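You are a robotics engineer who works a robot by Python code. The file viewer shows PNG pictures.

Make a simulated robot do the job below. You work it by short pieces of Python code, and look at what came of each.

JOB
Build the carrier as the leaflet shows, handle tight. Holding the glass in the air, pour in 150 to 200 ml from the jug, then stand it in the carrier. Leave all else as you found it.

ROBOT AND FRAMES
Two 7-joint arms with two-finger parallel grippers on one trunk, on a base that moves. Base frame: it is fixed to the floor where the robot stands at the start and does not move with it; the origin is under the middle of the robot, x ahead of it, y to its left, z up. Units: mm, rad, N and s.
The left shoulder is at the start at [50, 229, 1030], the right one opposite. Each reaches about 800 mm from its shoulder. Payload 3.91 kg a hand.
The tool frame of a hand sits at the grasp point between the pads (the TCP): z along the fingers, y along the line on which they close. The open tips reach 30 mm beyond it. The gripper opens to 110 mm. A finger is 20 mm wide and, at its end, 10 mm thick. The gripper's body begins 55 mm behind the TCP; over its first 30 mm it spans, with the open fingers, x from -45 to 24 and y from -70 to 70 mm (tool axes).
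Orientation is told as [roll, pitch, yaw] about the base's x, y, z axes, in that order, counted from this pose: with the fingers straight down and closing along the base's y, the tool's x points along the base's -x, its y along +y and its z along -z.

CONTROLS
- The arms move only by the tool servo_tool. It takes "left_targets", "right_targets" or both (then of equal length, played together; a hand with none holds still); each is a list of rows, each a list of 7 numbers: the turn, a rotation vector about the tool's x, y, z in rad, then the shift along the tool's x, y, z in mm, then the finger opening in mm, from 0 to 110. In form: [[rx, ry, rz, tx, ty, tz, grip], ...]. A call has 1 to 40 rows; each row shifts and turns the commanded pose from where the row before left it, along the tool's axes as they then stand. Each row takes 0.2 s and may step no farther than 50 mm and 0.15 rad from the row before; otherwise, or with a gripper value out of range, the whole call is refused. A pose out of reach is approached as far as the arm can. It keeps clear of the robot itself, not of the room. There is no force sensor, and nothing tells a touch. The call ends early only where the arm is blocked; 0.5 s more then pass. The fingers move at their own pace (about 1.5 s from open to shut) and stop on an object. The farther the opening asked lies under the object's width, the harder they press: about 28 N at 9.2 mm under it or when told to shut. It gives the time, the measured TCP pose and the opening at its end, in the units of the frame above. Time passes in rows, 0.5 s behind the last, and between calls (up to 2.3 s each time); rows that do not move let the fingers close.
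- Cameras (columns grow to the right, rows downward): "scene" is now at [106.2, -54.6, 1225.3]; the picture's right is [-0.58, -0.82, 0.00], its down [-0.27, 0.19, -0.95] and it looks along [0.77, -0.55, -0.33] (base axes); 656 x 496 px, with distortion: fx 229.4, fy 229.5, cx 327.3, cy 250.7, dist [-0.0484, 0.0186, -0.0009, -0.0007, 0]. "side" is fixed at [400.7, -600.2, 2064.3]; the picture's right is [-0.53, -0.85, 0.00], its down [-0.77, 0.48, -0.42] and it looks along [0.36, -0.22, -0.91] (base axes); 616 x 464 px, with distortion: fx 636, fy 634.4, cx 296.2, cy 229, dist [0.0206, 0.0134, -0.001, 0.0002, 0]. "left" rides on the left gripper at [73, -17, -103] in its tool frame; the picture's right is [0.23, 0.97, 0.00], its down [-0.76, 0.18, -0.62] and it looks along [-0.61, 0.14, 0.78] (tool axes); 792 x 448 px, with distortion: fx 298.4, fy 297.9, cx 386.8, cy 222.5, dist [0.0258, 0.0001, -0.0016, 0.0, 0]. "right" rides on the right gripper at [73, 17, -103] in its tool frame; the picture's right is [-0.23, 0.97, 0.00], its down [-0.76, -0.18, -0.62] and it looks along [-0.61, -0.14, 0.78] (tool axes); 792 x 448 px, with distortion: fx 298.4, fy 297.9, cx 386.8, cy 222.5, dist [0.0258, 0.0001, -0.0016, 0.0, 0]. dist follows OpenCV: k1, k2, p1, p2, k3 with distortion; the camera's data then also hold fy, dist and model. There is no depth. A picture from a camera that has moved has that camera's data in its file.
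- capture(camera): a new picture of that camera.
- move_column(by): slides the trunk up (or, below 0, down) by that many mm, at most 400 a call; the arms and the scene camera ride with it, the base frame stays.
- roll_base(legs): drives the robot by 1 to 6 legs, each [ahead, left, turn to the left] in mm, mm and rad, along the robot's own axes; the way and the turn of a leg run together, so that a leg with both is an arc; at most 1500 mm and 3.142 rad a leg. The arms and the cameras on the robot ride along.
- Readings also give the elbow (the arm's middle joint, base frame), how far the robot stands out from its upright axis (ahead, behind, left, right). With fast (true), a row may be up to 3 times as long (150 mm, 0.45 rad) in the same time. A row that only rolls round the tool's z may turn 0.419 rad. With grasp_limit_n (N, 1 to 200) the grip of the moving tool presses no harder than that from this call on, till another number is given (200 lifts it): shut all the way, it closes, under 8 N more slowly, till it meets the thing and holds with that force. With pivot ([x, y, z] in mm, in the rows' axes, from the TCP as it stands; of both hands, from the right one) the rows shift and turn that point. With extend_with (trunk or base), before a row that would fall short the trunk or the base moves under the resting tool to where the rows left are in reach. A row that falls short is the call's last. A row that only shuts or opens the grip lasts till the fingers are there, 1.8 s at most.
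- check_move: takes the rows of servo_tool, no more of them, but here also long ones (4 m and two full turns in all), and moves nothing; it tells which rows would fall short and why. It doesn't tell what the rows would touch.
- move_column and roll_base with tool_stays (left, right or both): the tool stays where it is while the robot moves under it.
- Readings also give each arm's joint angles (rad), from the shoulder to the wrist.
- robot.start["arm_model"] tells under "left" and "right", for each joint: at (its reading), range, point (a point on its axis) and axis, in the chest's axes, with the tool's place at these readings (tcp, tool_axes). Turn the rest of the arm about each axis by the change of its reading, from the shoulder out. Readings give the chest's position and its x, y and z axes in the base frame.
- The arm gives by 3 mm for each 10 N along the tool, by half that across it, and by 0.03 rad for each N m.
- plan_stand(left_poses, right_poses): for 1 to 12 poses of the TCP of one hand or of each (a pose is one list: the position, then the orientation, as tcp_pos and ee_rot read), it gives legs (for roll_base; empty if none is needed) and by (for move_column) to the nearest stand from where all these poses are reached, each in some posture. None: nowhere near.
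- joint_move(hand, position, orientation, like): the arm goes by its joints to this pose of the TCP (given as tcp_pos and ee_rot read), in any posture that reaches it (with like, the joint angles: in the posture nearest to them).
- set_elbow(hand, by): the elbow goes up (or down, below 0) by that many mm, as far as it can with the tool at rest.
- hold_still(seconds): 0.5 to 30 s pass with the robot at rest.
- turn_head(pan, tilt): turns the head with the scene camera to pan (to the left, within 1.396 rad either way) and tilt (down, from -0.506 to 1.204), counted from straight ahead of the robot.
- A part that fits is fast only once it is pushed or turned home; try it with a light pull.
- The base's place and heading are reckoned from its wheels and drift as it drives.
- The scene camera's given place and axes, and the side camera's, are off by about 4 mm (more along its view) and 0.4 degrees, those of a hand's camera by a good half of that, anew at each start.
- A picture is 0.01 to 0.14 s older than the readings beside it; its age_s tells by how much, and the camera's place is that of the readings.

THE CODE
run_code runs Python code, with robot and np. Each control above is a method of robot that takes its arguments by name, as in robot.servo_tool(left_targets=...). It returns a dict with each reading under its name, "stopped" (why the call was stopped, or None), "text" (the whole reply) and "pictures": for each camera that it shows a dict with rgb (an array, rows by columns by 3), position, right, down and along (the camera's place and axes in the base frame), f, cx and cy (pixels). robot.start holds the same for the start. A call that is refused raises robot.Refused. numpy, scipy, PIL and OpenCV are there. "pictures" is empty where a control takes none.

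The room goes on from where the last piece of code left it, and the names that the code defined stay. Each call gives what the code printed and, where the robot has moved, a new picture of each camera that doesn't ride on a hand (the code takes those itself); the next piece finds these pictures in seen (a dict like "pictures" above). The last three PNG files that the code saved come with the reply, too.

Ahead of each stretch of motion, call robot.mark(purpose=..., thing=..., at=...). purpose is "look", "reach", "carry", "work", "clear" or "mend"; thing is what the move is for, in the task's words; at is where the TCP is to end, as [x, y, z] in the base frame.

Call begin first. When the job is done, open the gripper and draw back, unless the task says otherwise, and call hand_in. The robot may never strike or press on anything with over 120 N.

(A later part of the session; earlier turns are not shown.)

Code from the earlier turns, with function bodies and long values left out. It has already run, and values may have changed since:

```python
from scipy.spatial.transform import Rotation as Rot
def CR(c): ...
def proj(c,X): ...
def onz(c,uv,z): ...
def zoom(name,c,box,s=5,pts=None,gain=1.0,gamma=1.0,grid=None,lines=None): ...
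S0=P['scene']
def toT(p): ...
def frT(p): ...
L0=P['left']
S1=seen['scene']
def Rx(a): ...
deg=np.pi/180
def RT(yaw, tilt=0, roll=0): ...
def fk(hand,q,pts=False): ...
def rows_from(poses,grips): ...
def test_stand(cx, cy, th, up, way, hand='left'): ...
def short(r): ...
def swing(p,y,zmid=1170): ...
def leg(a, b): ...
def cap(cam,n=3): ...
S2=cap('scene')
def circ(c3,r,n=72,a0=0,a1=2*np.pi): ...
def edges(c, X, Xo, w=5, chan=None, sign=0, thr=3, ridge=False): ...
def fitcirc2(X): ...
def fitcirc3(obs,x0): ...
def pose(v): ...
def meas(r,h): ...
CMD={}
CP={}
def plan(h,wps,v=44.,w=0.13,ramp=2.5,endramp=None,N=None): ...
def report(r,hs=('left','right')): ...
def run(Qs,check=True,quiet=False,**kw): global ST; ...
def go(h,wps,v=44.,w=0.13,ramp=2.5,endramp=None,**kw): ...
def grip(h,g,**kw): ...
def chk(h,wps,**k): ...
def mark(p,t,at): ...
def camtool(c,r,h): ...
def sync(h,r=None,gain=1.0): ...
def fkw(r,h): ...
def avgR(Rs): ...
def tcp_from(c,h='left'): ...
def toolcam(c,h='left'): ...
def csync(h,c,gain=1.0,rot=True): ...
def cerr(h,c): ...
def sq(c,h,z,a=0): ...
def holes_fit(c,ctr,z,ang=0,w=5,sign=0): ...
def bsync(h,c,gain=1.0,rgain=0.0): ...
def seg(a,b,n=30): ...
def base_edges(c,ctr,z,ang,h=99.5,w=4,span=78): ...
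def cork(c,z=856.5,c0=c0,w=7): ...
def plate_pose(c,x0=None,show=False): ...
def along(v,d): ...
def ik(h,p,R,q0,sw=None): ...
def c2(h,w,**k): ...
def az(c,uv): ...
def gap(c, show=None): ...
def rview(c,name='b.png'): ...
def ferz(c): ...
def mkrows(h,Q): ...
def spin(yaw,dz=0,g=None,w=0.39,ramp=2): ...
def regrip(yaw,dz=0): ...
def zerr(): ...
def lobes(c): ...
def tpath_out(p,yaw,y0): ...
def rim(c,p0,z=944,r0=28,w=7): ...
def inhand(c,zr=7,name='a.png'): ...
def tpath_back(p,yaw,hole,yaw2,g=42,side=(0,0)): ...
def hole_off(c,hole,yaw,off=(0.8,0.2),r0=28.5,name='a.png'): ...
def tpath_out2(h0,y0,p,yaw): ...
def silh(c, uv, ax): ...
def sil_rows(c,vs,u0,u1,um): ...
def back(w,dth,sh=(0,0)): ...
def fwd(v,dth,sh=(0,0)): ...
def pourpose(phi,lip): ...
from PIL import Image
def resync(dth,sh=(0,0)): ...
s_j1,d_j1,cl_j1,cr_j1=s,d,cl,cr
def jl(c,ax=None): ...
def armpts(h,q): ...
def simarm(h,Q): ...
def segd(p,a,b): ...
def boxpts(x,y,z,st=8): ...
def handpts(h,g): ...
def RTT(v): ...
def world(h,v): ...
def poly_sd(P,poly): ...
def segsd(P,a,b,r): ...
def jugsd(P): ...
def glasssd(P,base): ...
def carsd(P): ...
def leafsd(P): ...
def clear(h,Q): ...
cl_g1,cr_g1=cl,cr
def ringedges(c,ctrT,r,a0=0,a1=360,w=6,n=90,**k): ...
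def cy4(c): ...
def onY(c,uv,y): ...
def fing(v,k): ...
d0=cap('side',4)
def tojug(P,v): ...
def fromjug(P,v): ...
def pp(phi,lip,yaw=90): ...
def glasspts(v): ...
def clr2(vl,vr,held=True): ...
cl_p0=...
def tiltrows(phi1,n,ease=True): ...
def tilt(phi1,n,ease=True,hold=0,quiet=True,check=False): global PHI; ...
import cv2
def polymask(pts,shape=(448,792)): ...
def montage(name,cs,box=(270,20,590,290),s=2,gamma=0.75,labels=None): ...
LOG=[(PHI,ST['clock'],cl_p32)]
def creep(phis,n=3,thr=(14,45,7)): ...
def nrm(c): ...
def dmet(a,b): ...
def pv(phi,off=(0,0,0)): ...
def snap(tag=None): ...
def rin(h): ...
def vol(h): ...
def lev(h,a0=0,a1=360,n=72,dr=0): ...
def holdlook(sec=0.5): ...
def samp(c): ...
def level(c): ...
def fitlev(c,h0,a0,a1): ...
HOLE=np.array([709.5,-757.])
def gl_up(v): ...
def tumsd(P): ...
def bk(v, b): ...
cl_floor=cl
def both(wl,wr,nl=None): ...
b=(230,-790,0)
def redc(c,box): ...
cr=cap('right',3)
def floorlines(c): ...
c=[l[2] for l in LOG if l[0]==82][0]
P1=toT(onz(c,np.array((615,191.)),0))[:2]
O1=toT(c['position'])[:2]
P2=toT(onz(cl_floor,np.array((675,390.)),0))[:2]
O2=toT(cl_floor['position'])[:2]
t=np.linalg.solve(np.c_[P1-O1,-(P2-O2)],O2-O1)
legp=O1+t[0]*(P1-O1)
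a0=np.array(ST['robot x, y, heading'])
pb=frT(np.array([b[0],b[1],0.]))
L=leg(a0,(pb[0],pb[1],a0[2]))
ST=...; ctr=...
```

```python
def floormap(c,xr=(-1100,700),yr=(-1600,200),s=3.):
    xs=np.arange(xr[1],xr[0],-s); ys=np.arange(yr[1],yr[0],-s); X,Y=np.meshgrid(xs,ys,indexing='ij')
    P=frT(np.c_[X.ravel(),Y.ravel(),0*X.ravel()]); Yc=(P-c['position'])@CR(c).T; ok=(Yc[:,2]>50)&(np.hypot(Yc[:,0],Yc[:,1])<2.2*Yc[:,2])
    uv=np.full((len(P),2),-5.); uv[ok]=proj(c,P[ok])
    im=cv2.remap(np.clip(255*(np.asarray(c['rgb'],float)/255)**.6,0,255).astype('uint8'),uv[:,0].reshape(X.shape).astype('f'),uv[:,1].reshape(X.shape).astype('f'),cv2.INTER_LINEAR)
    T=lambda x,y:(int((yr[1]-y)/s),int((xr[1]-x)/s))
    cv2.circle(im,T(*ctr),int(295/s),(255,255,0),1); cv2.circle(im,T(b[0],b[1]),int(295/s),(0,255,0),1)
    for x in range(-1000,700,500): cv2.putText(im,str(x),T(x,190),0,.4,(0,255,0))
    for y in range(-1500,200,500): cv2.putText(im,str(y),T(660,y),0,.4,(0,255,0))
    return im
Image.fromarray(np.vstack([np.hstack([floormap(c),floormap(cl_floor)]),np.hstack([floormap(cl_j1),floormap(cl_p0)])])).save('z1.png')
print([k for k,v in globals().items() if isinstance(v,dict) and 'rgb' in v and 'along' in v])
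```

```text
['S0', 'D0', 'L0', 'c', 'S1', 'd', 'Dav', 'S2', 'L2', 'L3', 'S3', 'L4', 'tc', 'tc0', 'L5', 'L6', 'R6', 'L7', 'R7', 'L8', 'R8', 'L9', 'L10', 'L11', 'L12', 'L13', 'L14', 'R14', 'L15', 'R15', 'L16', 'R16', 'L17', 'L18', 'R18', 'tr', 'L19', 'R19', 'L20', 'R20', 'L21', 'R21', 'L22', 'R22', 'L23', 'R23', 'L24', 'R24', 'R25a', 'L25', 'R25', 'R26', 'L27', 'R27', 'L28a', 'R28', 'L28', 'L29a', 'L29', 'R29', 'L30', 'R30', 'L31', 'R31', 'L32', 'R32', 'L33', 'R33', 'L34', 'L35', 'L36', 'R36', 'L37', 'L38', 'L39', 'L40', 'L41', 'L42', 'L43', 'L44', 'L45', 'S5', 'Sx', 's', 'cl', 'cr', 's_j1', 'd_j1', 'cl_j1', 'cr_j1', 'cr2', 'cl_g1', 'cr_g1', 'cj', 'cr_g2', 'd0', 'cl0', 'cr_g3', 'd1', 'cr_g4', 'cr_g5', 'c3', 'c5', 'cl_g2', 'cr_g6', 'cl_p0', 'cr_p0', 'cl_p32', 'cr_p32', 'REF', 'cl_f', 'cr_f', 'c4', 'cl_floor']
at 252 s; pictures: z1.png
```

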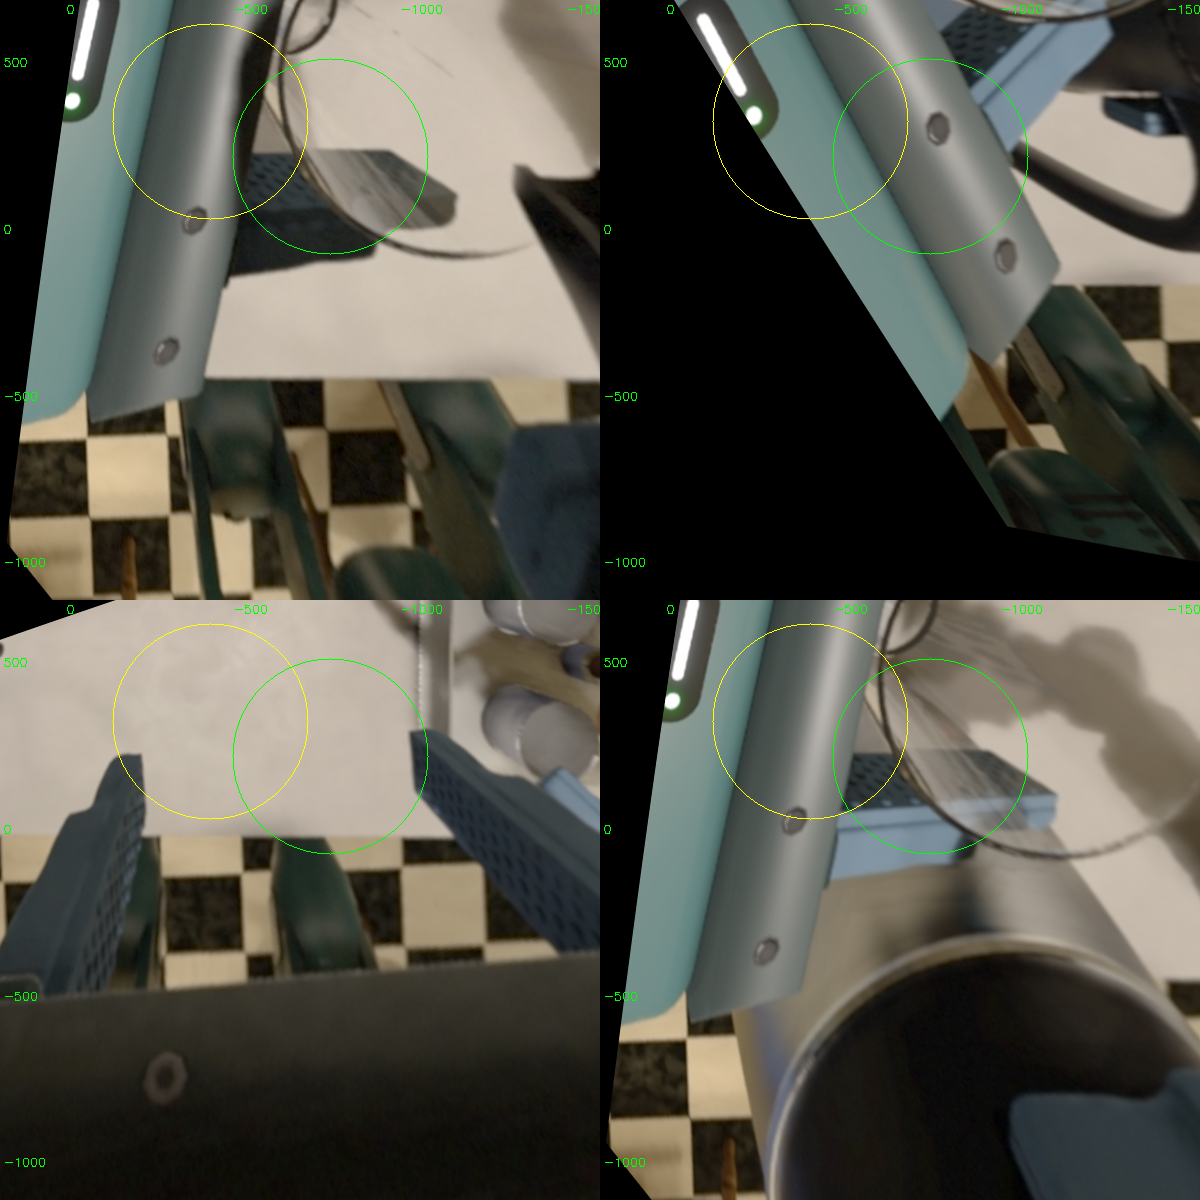

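```python
Image.fromarray(np.vstack([np.hstack([floormap(S0),floormap(S1)]),np.hstack([floormap(S2),floormap(L0)])])).save('z1.png')
```

```text
at 252 s; pictures: z1.png
```

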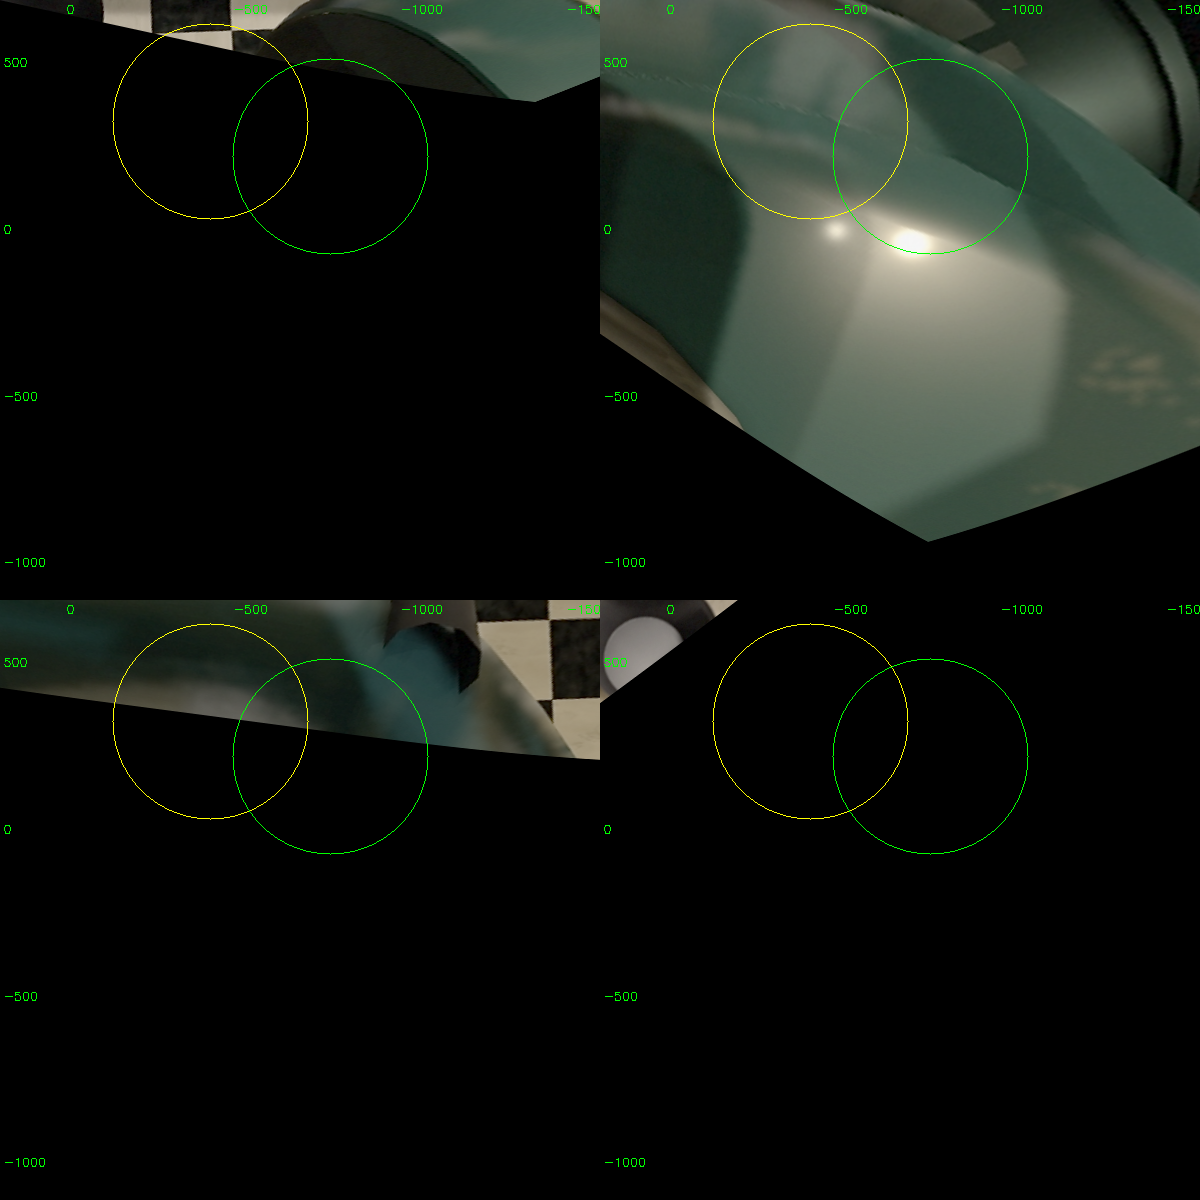

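```python
pts_=np.array([(x,y,0.) for x in range(-60,530,40) for y in range(-1090,-490,40) if np.hypot(x-230,y+790)<300 and np.hypot(x-334,y+432)>300])
sc=[]
for k,v in list(globals().items()):
    if isinstance(v,dict) and 'rgb' in v and 'along' in v and k not in('tc','tc0','tr') and np.asarray(v['rgb']).shape[1]==792:
        o=toT(v['position']); P=frT(pts_); Yc=(P-v['position'])@CR(v).T; ok=(Yc[:,2]>50)&(np.hypot(Yc[:,0],Yc[:,1])<1.6*Yc[:,2])
        uv=proj(v,P); ok&=(uv[:,0]>0)&(uv[:,0]<792)&(uv[:,1]>0)&((uv[:,1]<235)|(np.abs(uv[:,0]-390)>310)&(uv[:,1]<448))
        X=o+(pts_-o)*((o[2]-852)/o[2]); ok&=(X[:,0]<575)|(X[:,1]<-905)
        sc.append((round(ok.mean(),2),k))
sc.sort(reverse=True); print(sc[:10])
ims=[floormap(globals()[k]) for _,k in sc[:4]]
Image.fromarray(np.vstack([np.hstack(ims[:2]),np.hstack(ims[2:])])).save('z1.png')
```

```text
[(np.float64(0.1), 'R8'), (np.float64(0.1), 'R7'), (np.float64(0.1), 'R6'), (np.float64(0.1), 'R16'), (np.float64(0.1), 'R15'), (np.float64(0.1), 'R14'), (np.float64(0.03), 'cl_j1'), (np.float64(0.03), 'L38'), (np.float64(0.03), 'L21'), (np.float64(0.0), 'cr_p32')]
at 252 s; pictures: z1.png
```

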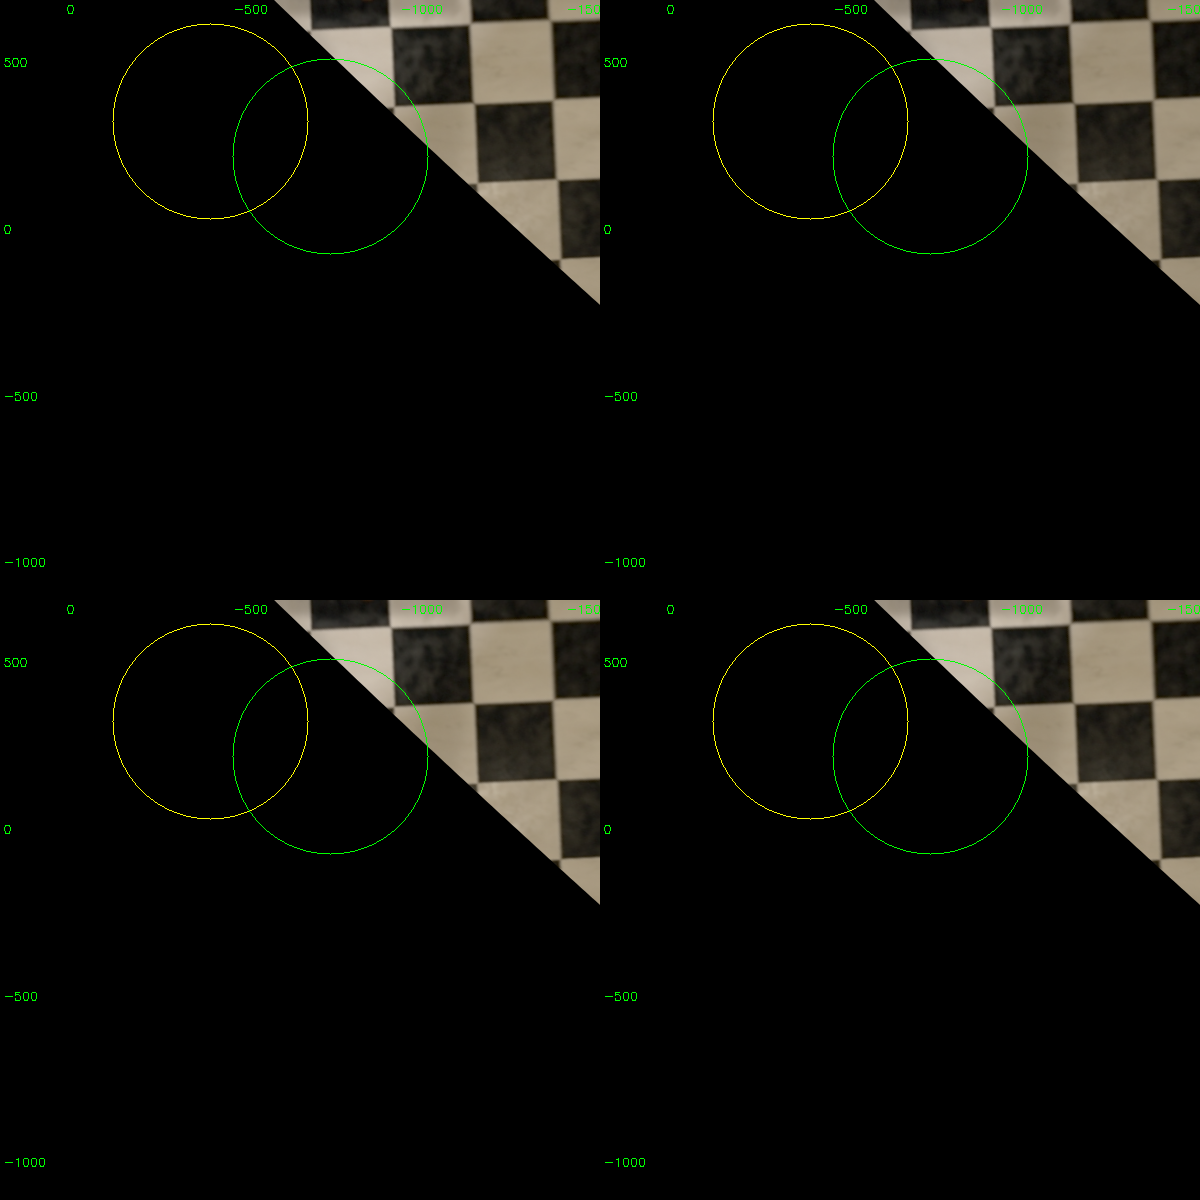

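```python
mark('carry','glass',(*HOLE,1185))
r=robot.roll_base(legs=[L]); ST=r; print(r['text'])
a1=np.array(ST['robot x, y, heading']); resync(a1[2]-a0[2]); ctr=toT(np.r_[a1[:2],0])[:2]; report(ST)
cl=cap('left',4); cl_c1=cl; zoom('z1.png',cl,(0,0,792,448),1.6,gamma=0.7)
```

```text
clock: 256.2
left_tcp_pos: [355.4, -975.5, 1186.6]
left_ee_rot: [0.002, 1.221, 3.082]
left_grip_width: 70.2
left_joint angles: [1.758, 0.175, -1.74, 1.986, -2.527, 2.009, 1.984]
left_elbow: [333.9, -710.4, 1304.5]
right_tcp_pos: [73.0, -1246.5, 1151.7]
right_ee_rot: [0.016, 1.048, -2.915]
right_grip_width: 110.2
right_joint angles: [-0.387, 0.698, 0.929, 2.461, -1.538, 1.372, -0.332]
right_elbow: [-295.6, -1207.6, 1040.2]
trunk travel left (down, up): [-474.0, 29.0]
robot x, y, heading: [-93.9, -814.7, -0.402]
stands out: [524.0, 295.0, 323.0, 511.0]
chest position: [-96.9, -814.1, 1253.7]
chest axes: [[0.9179, -0.3967, -0.0004], [0.3967, 0.9179, 0.0001], [0.0003, -0.0003, 1.0]]
head pan, tilt: [0.4, 0.799]
left T [ 711.  -756.6 1186.6] err [0. 0. 0.] rot err [-0.05  0.03 -0.78] grip 70.2 q [1.758, 0.175, -1.74, 1.986, -2.527, 2.009, 1.984] elbow [ 587. -521. 1304.]
right T [  558.2 -1116.9  1151.7] err [0. 0. 0.] rot err [-0.34 -0.31 -0.06] grip 110.2 q [-0.387, 0.698, 0.929, 2.461, -1.538, 1.372, -0.332] elbow [  204. -1226.  1040.]
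t 256.2 stopped None chest [-96.9, -814.1, 1253.7]
at 256 s; pictures: scene, side, z1.png
```

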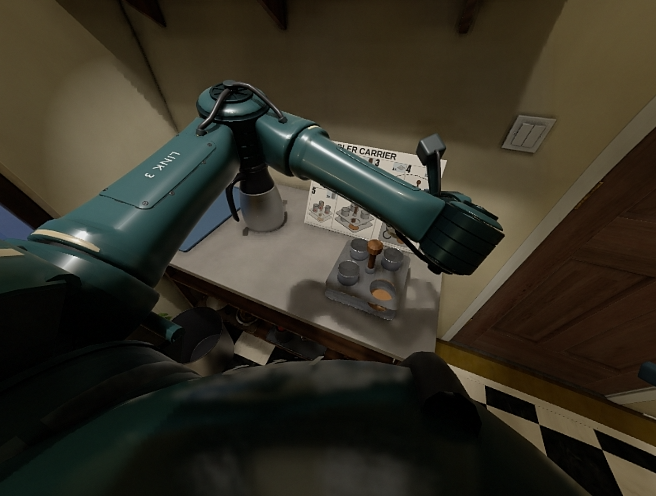

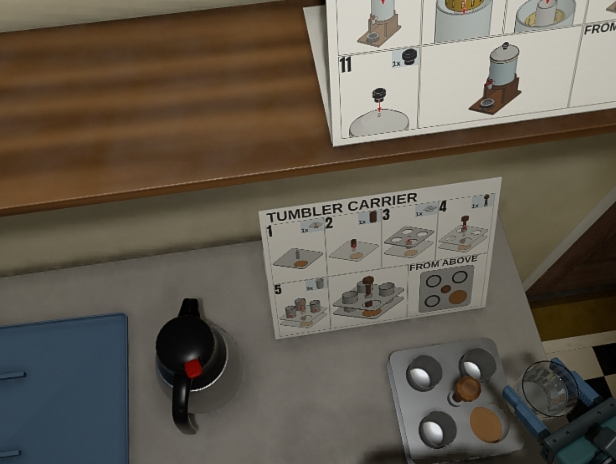

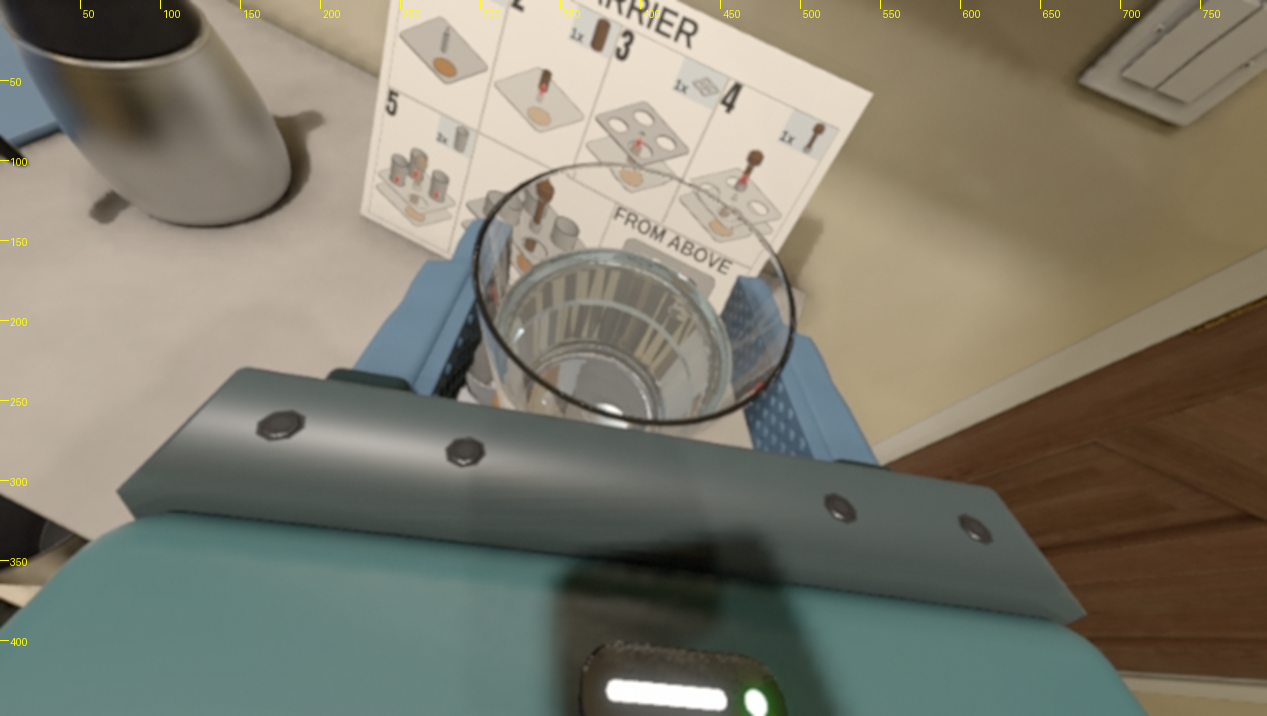

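```python
d=cap('side',6); s=cap('scene',5)
def siderim(d,xy,z,r0=36,w=6):
    e=ringedges(d,(xy[0],xy[1],z),r0,w=w,sign=-1,ridge=True,thr=6); f,m=fitcirc2(onz(d,e,z)); 
    e=ringedges(d,np.r_[toT(np.r_[f[:2],0])[:2],z],f[2],w=3,sign=-1,ridge=True,thr=6); f,m=fitcirc2(onz(d,e,z)); return toT(np.r_[f[:2],z]).round(1),f[2].round(1),round(m,2),e
g=siderim(d,CMD['left'][:2],CMD['left'][2]+24.5); print('glass in side',g[:3],CMD['left'])
g_old=siderim(d0,(1058,-201),954); print('glass at first in side',g_old[:3])
e=ringedges(d,(*HOLE,906.3),34,w=6,sign=0,thr=3); f,m=fitcirc2(onz(d,e,906.3)); print('hole in side',toT(np.r_[f[:2],0]).round(1),f[2],m)
zoom('z1.png',d,(380,320,616,464),5,gamma=0.7,pts=g[3][::4],lines=[proj(d,circ(frT((*HOLE,906.3)),34)),proj(d,circ(frT((758.5,-708.5,1010)),20))])
zoom('z2.png',s,(310,225,430,335),8,gamma=0.7,lines=[proj(s,circ(frT((*HOLE,906.3)),34)),proj(s,circ(frT((710.5,-659,944)),28)),proj(s,circ(frT((807,-757,944)),28)),proj(s,circ(frT((758.5,-708.5,1010)),20))])
zoom('z3.png',s_j1,(450,290,600,440),6,gamma=0.7,lines=[proj(s_j1,circ(frT((*HOLE,906.3)),34)),proj(s_j1,circ(frT((710.5,-659,944)),28)),proj(s_j1,circ(frT((807,-757,944)),28)),proj(s_j1,circ(frT((758.5,-708.5,1010)),20))])
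```

```text
glass in side (array([ 715. , -749.5, 1211.1]), np.float64(36.0), np.float64(0.22)) [ 711.01429269 -756.550121   1186.6          20.45836624   70.
  180.        ]
glass at first in side (array([1059.5, -195.1,  954. ]), np.float64(36.0), np.float64(0.22))
hole in side [ 712.7 -752.5    0. ] 33.916741775341734 0.36250665055469966
at 256 s; pictures: z1.png, z2.png, z3.png
```

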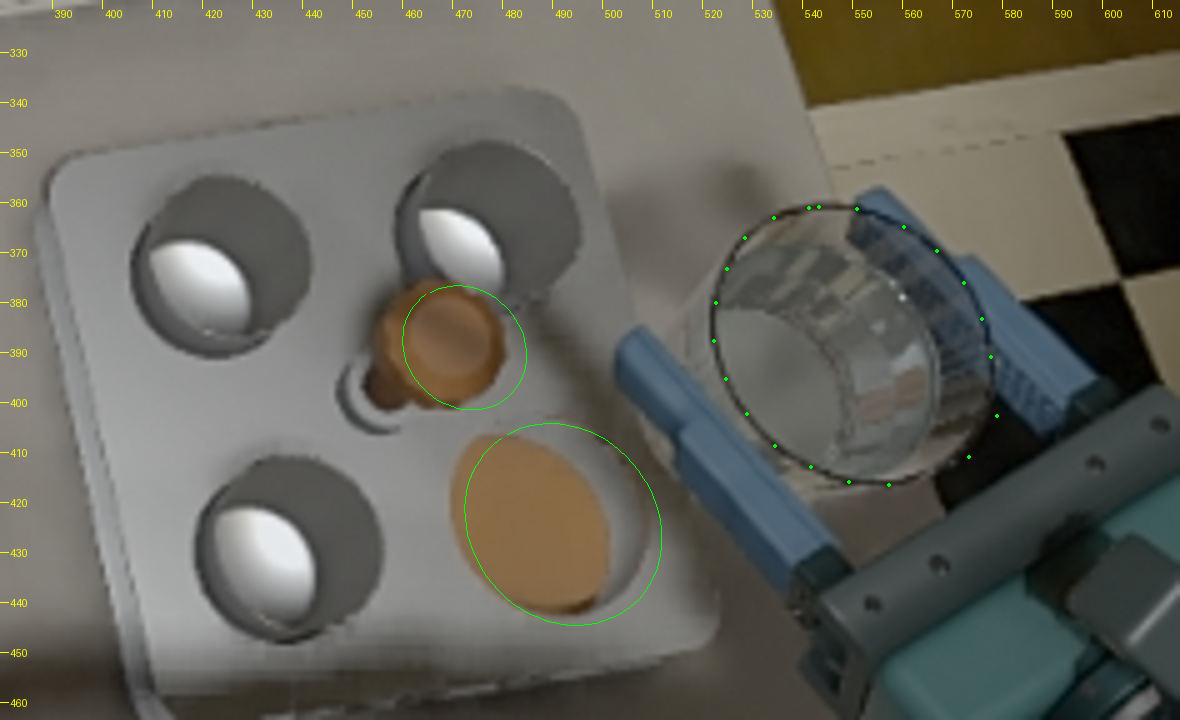

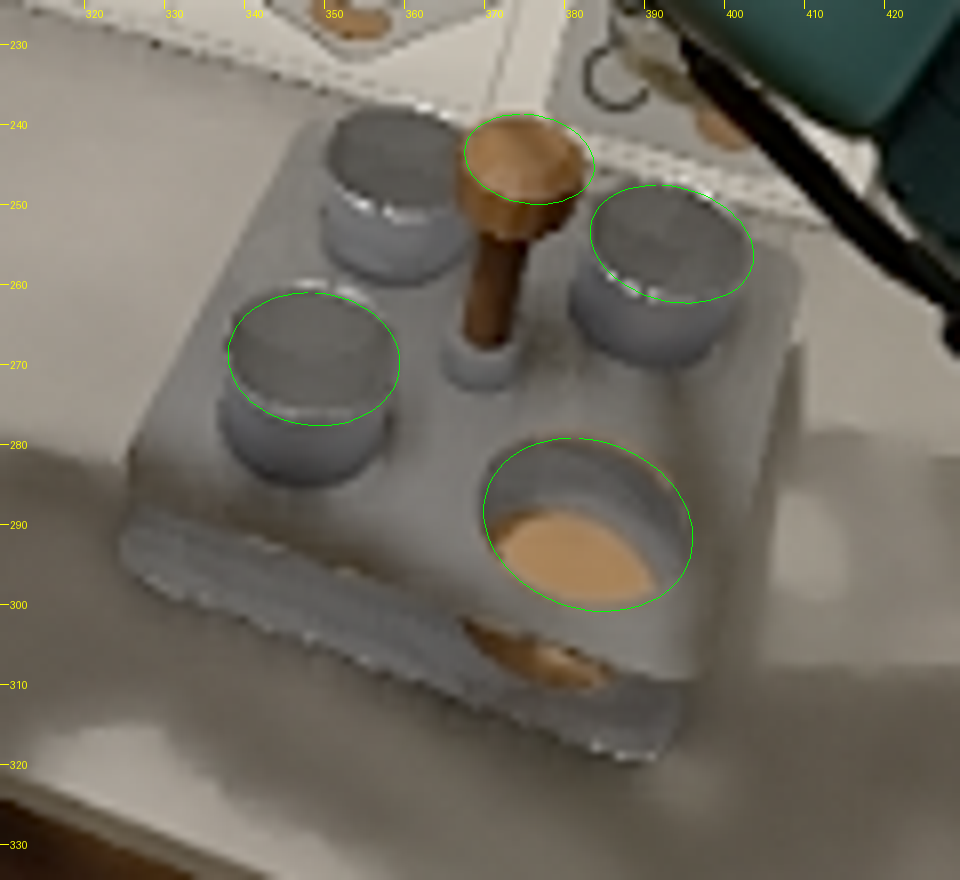

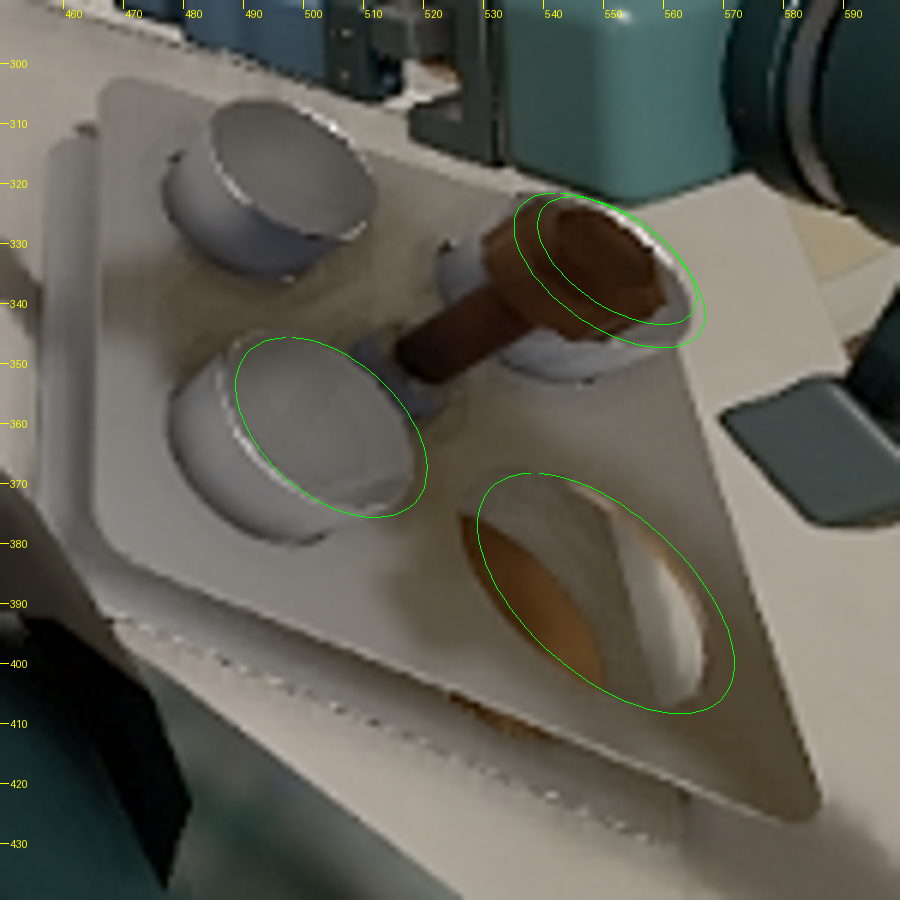

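```python
CP['left']=(CP['left'][0],Rot.from_rotvec(np.array([0,0,-0.78*deg])).as_matrix()@CP['left'][1]); CMD['left'][3]-=0.78
H2=np.array([708.3,-759.8])
mark('carry','glass',(*H2,935))
r=go('left',[(*H2,1040,22,70,180,63)],v=28,ramp=2.5)
cl=cap('left',5); cerr('left',cl); cl_c2=cl; d=cap('side',5)
Ls=[proj(cl,circ(frT(p),rr)) for p,rr in(((710.5,-659,944),28),((807,-757,944),28),((807,-660,944),28),((758.5,-708.5,1010),20),((*HOLE,906.3),34))]
zoom('z1.png',cl,(100,0,650,320),2.3,gamma=0.7,lines=Ls)
g=siderim(d,CMD['left'][:2]+np.array([4,7]),CMD['left'][2]+24.5); print('glass in side',g[:3])
zoom('z2.png',d,(380,320,616,464),5,gamma=0.7,pts=g[3][::4])
```

```text
left T [ 707.9 -758.6 1039.8] err [-0.4  1.2 -0.2] rot err [-0.18  0.03 -0.  ] grip 70.2 q [1.745, -0.072, -2.231, 1.84, -2.428, 1.801, 2.471] elbow [ 587. -597. 1296.]
t 258.6 stopped None chest [-97.1, -812.4, 1255.5]
cam-tcp [ 707.01 -756.81 1039.8 ] err [-1.29  2.99 -0.2 ] rot [-0.26 -0.03 -0.01]
glass in side (array([ 712.4, -751.3, 1064.5]), np.float64(36.0), np.float64(0.21))
at 259 s; pictures: scene, side, z1.png, z2.png
```

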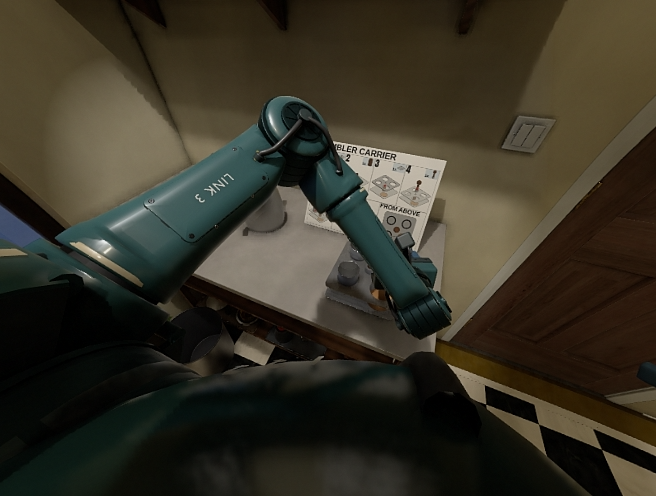

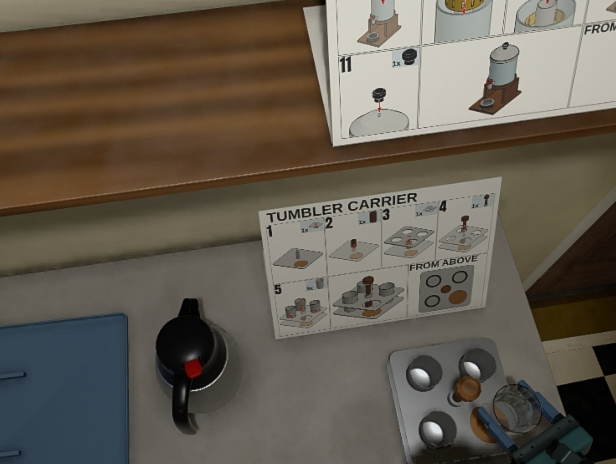

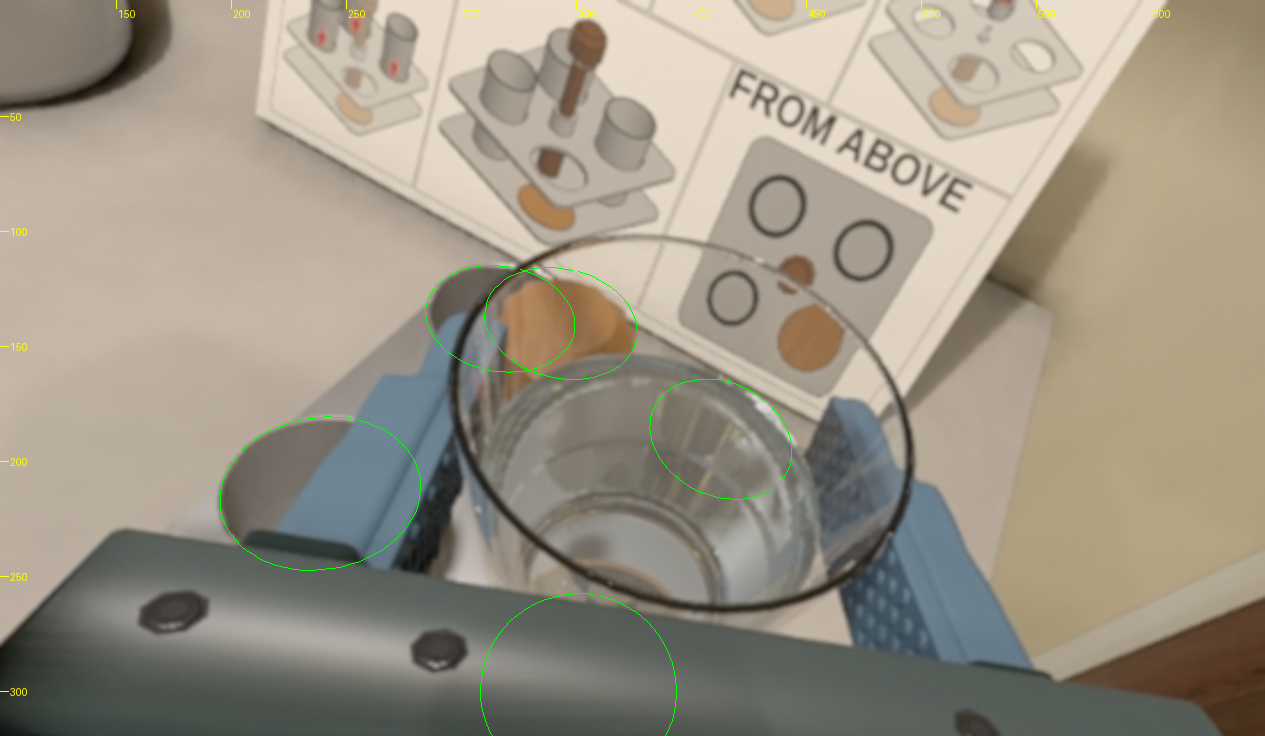

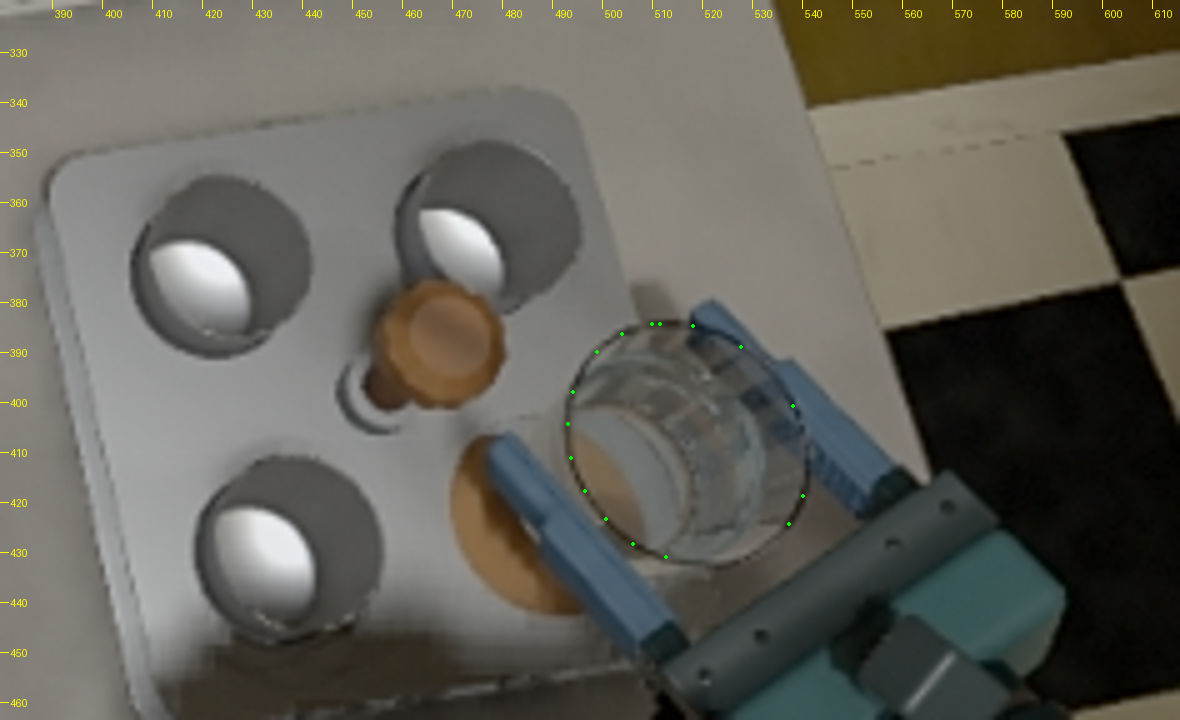

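```python
H3=H2+np.array([1.0,-0.8])
Q=plan('left',[(*H3,1005,22,70,180,63),(*H3,939,22,70,180,63)],v=13,ramp=2,endramp=3)
r=run({'left':Q})
cl=cap('left',5); cerr('left',cl); cl_c3=cl; d=cap('side',5); s=cap('scene',4)
Ls=[proj(cl,circ(frT(p),rr)) for p,rr in(((710.5,-659,944),28),((807,-757,944),28),((807,-660,944),28),((*HOLE,906.3),34))]
zoom('z1.png',cl,(50,0,650,320),2.1,gamma=0.7,lines=Ls)
g=siderim(d,CMD['left'][:2]+np.array([4,8]),CMD['left'][2]+24.5); print('glass in side',g[:3])
zoom('z2.png',d,(380,320,616,464),5,gamma=0.7,pts=g[3][::4])
zoom('z3.png',s,(310,225,450,365),7,gamma=0.7)
```

```text
left T [ 709.9 -757.9  937.3] err [ 0.6  2.7 -1.7] rot err [-0.14 -0.07 -0.  ] grip 70.2 q [1.513, -0.164, -2.395, 1.616, -2.538, 1.73, 2.566] elbow [ 583. -620. 1219.]
t 261.1 stopped None chest [-97.0, -814.1, 1253.7]
cam-tcp [ 708.93 -758.27  937.96] err [-0.37  2.33 -1.04] rot [-0.1   0.03 -0.09]
glass in side (array([ 713.7, -751.7,  963.5]), np.float64(36.0), np.float64(0.19))
at 261 s; pictures: scene, side, z1.png, z2.png, z3.png
```

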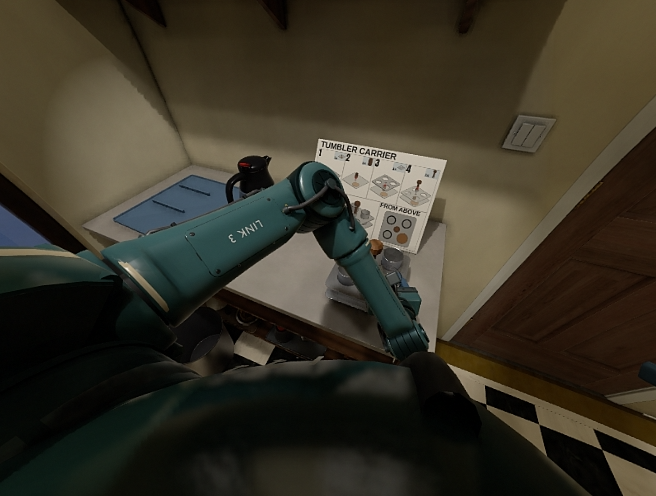

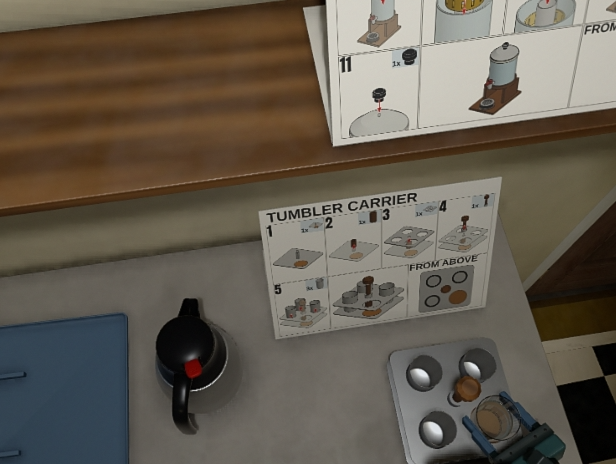

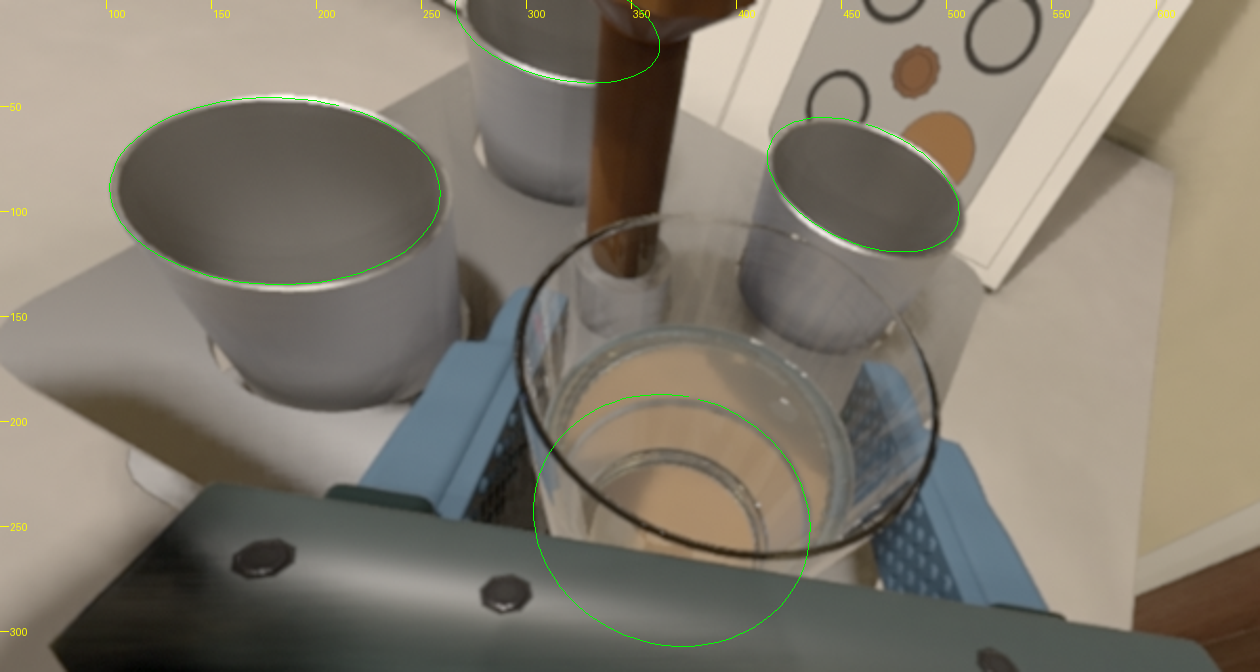

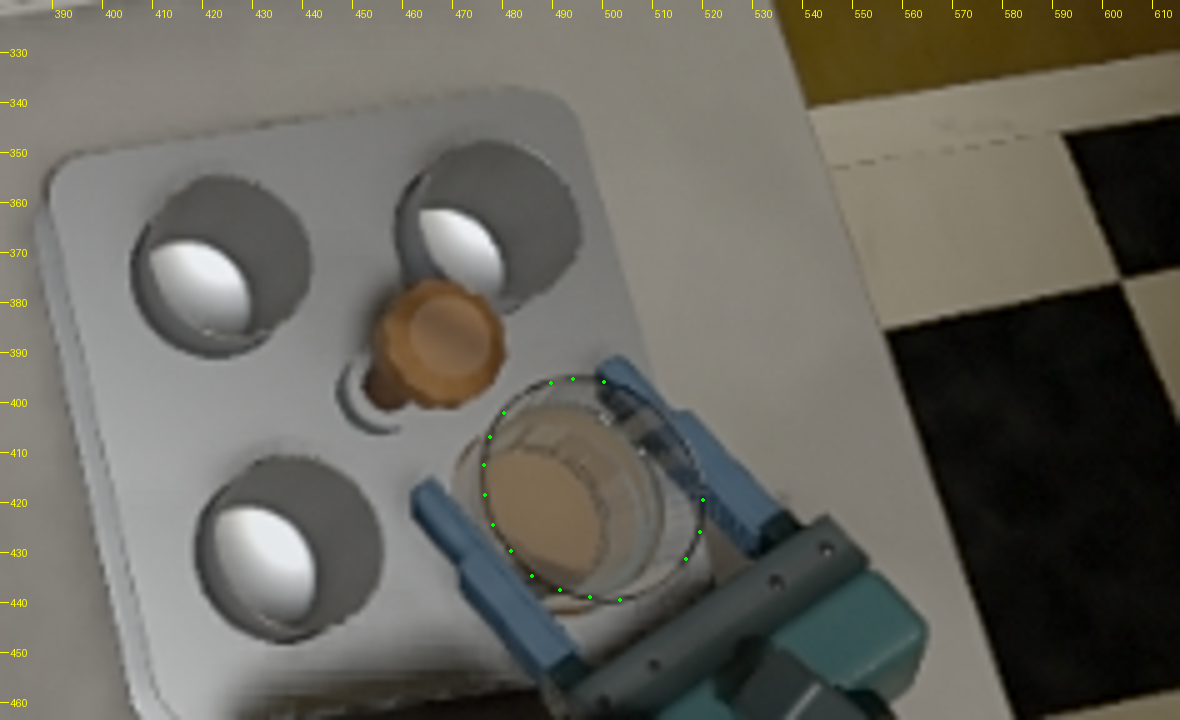

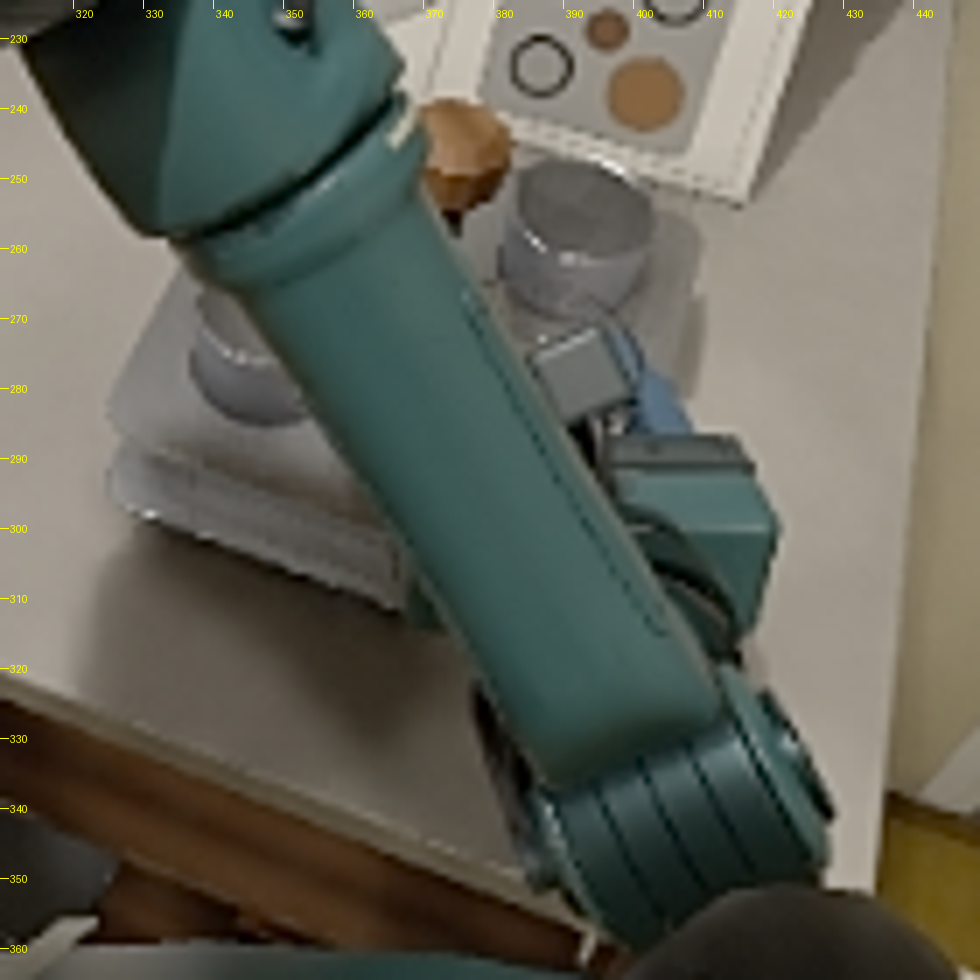

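```python
def ztum(c):
    cc=dict(cl_c3); cc['rgb']=c['rgb']
    e=ringedges(cc,(710.5,-659,944),27.5,w=9,sign=1,ridge=True,thr=8,n=90)
    f,m=fitcirc2(onz(cc,e,944)); return toT(np.r_[f[:2],0])[:2].round(2),round(f[2],2),round(m,2)
def shift(a,b,box=(110,30,270,200)):
    A=np.asarray(a['rgb'],'f').mean(2)[box[1]:box[3],box[0]:box[2]]; B=np.asarray(b['rgb'],'f').mean(2)[box[1]:box[3],box[0]:box[2]]
    W=np.eye(2,3,dtype='f'); _,W=cv2.findTransformECC(A,B,W,cv2.MOTION_TRANSLATION); return W[:,2].round(2)
P=frT(np.array([710.5,-659,930.])); print('px per mm down',proj(cl_c3,P+np.array([0,0,1.]))-proj(cl_c3,P))
r=run({'left':np.array([(*H3,937.3,22,70,180,63),(*H3,935.8,22,70,180,63),(*H3,934.5,22,70,180,63)])})
cl=cap('left',5); cerr('left',cl); cl_c4=cl
print('scene shift',shift(cl_c3,cl),'rim shift',shift(cl_c3,cl,(440,215,505,262)))
montage('z1.png',[cl_c3,cl],box=(100,20,520,290),s=1.6)
```

```text
px per mm down [-0.7076052  -1.76455085]
left T [ 709.3 -760.1  938.2] err [-0.   0.5  3.7] rot err [ 0.12 -0.09 -0.05] grip 70.2 q [1.51, -0.169, -2.395, 1.607, -2.538, 1.733, 2.562] elbow [ 581. -622. 1222.]
t 261.8 stopped None chest [-98.0, -814.6, 1253.5]
cam-tcp [ 708.47 -758.33  937.71] err [-0.83  2.27  3.21] rot [ 0.24 -0.2   0.01]
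scene shift [-0.04 -0.89] rim shift [ 0.05 -0.07]
at 262 s; pictures: scene, side, z1.png
```

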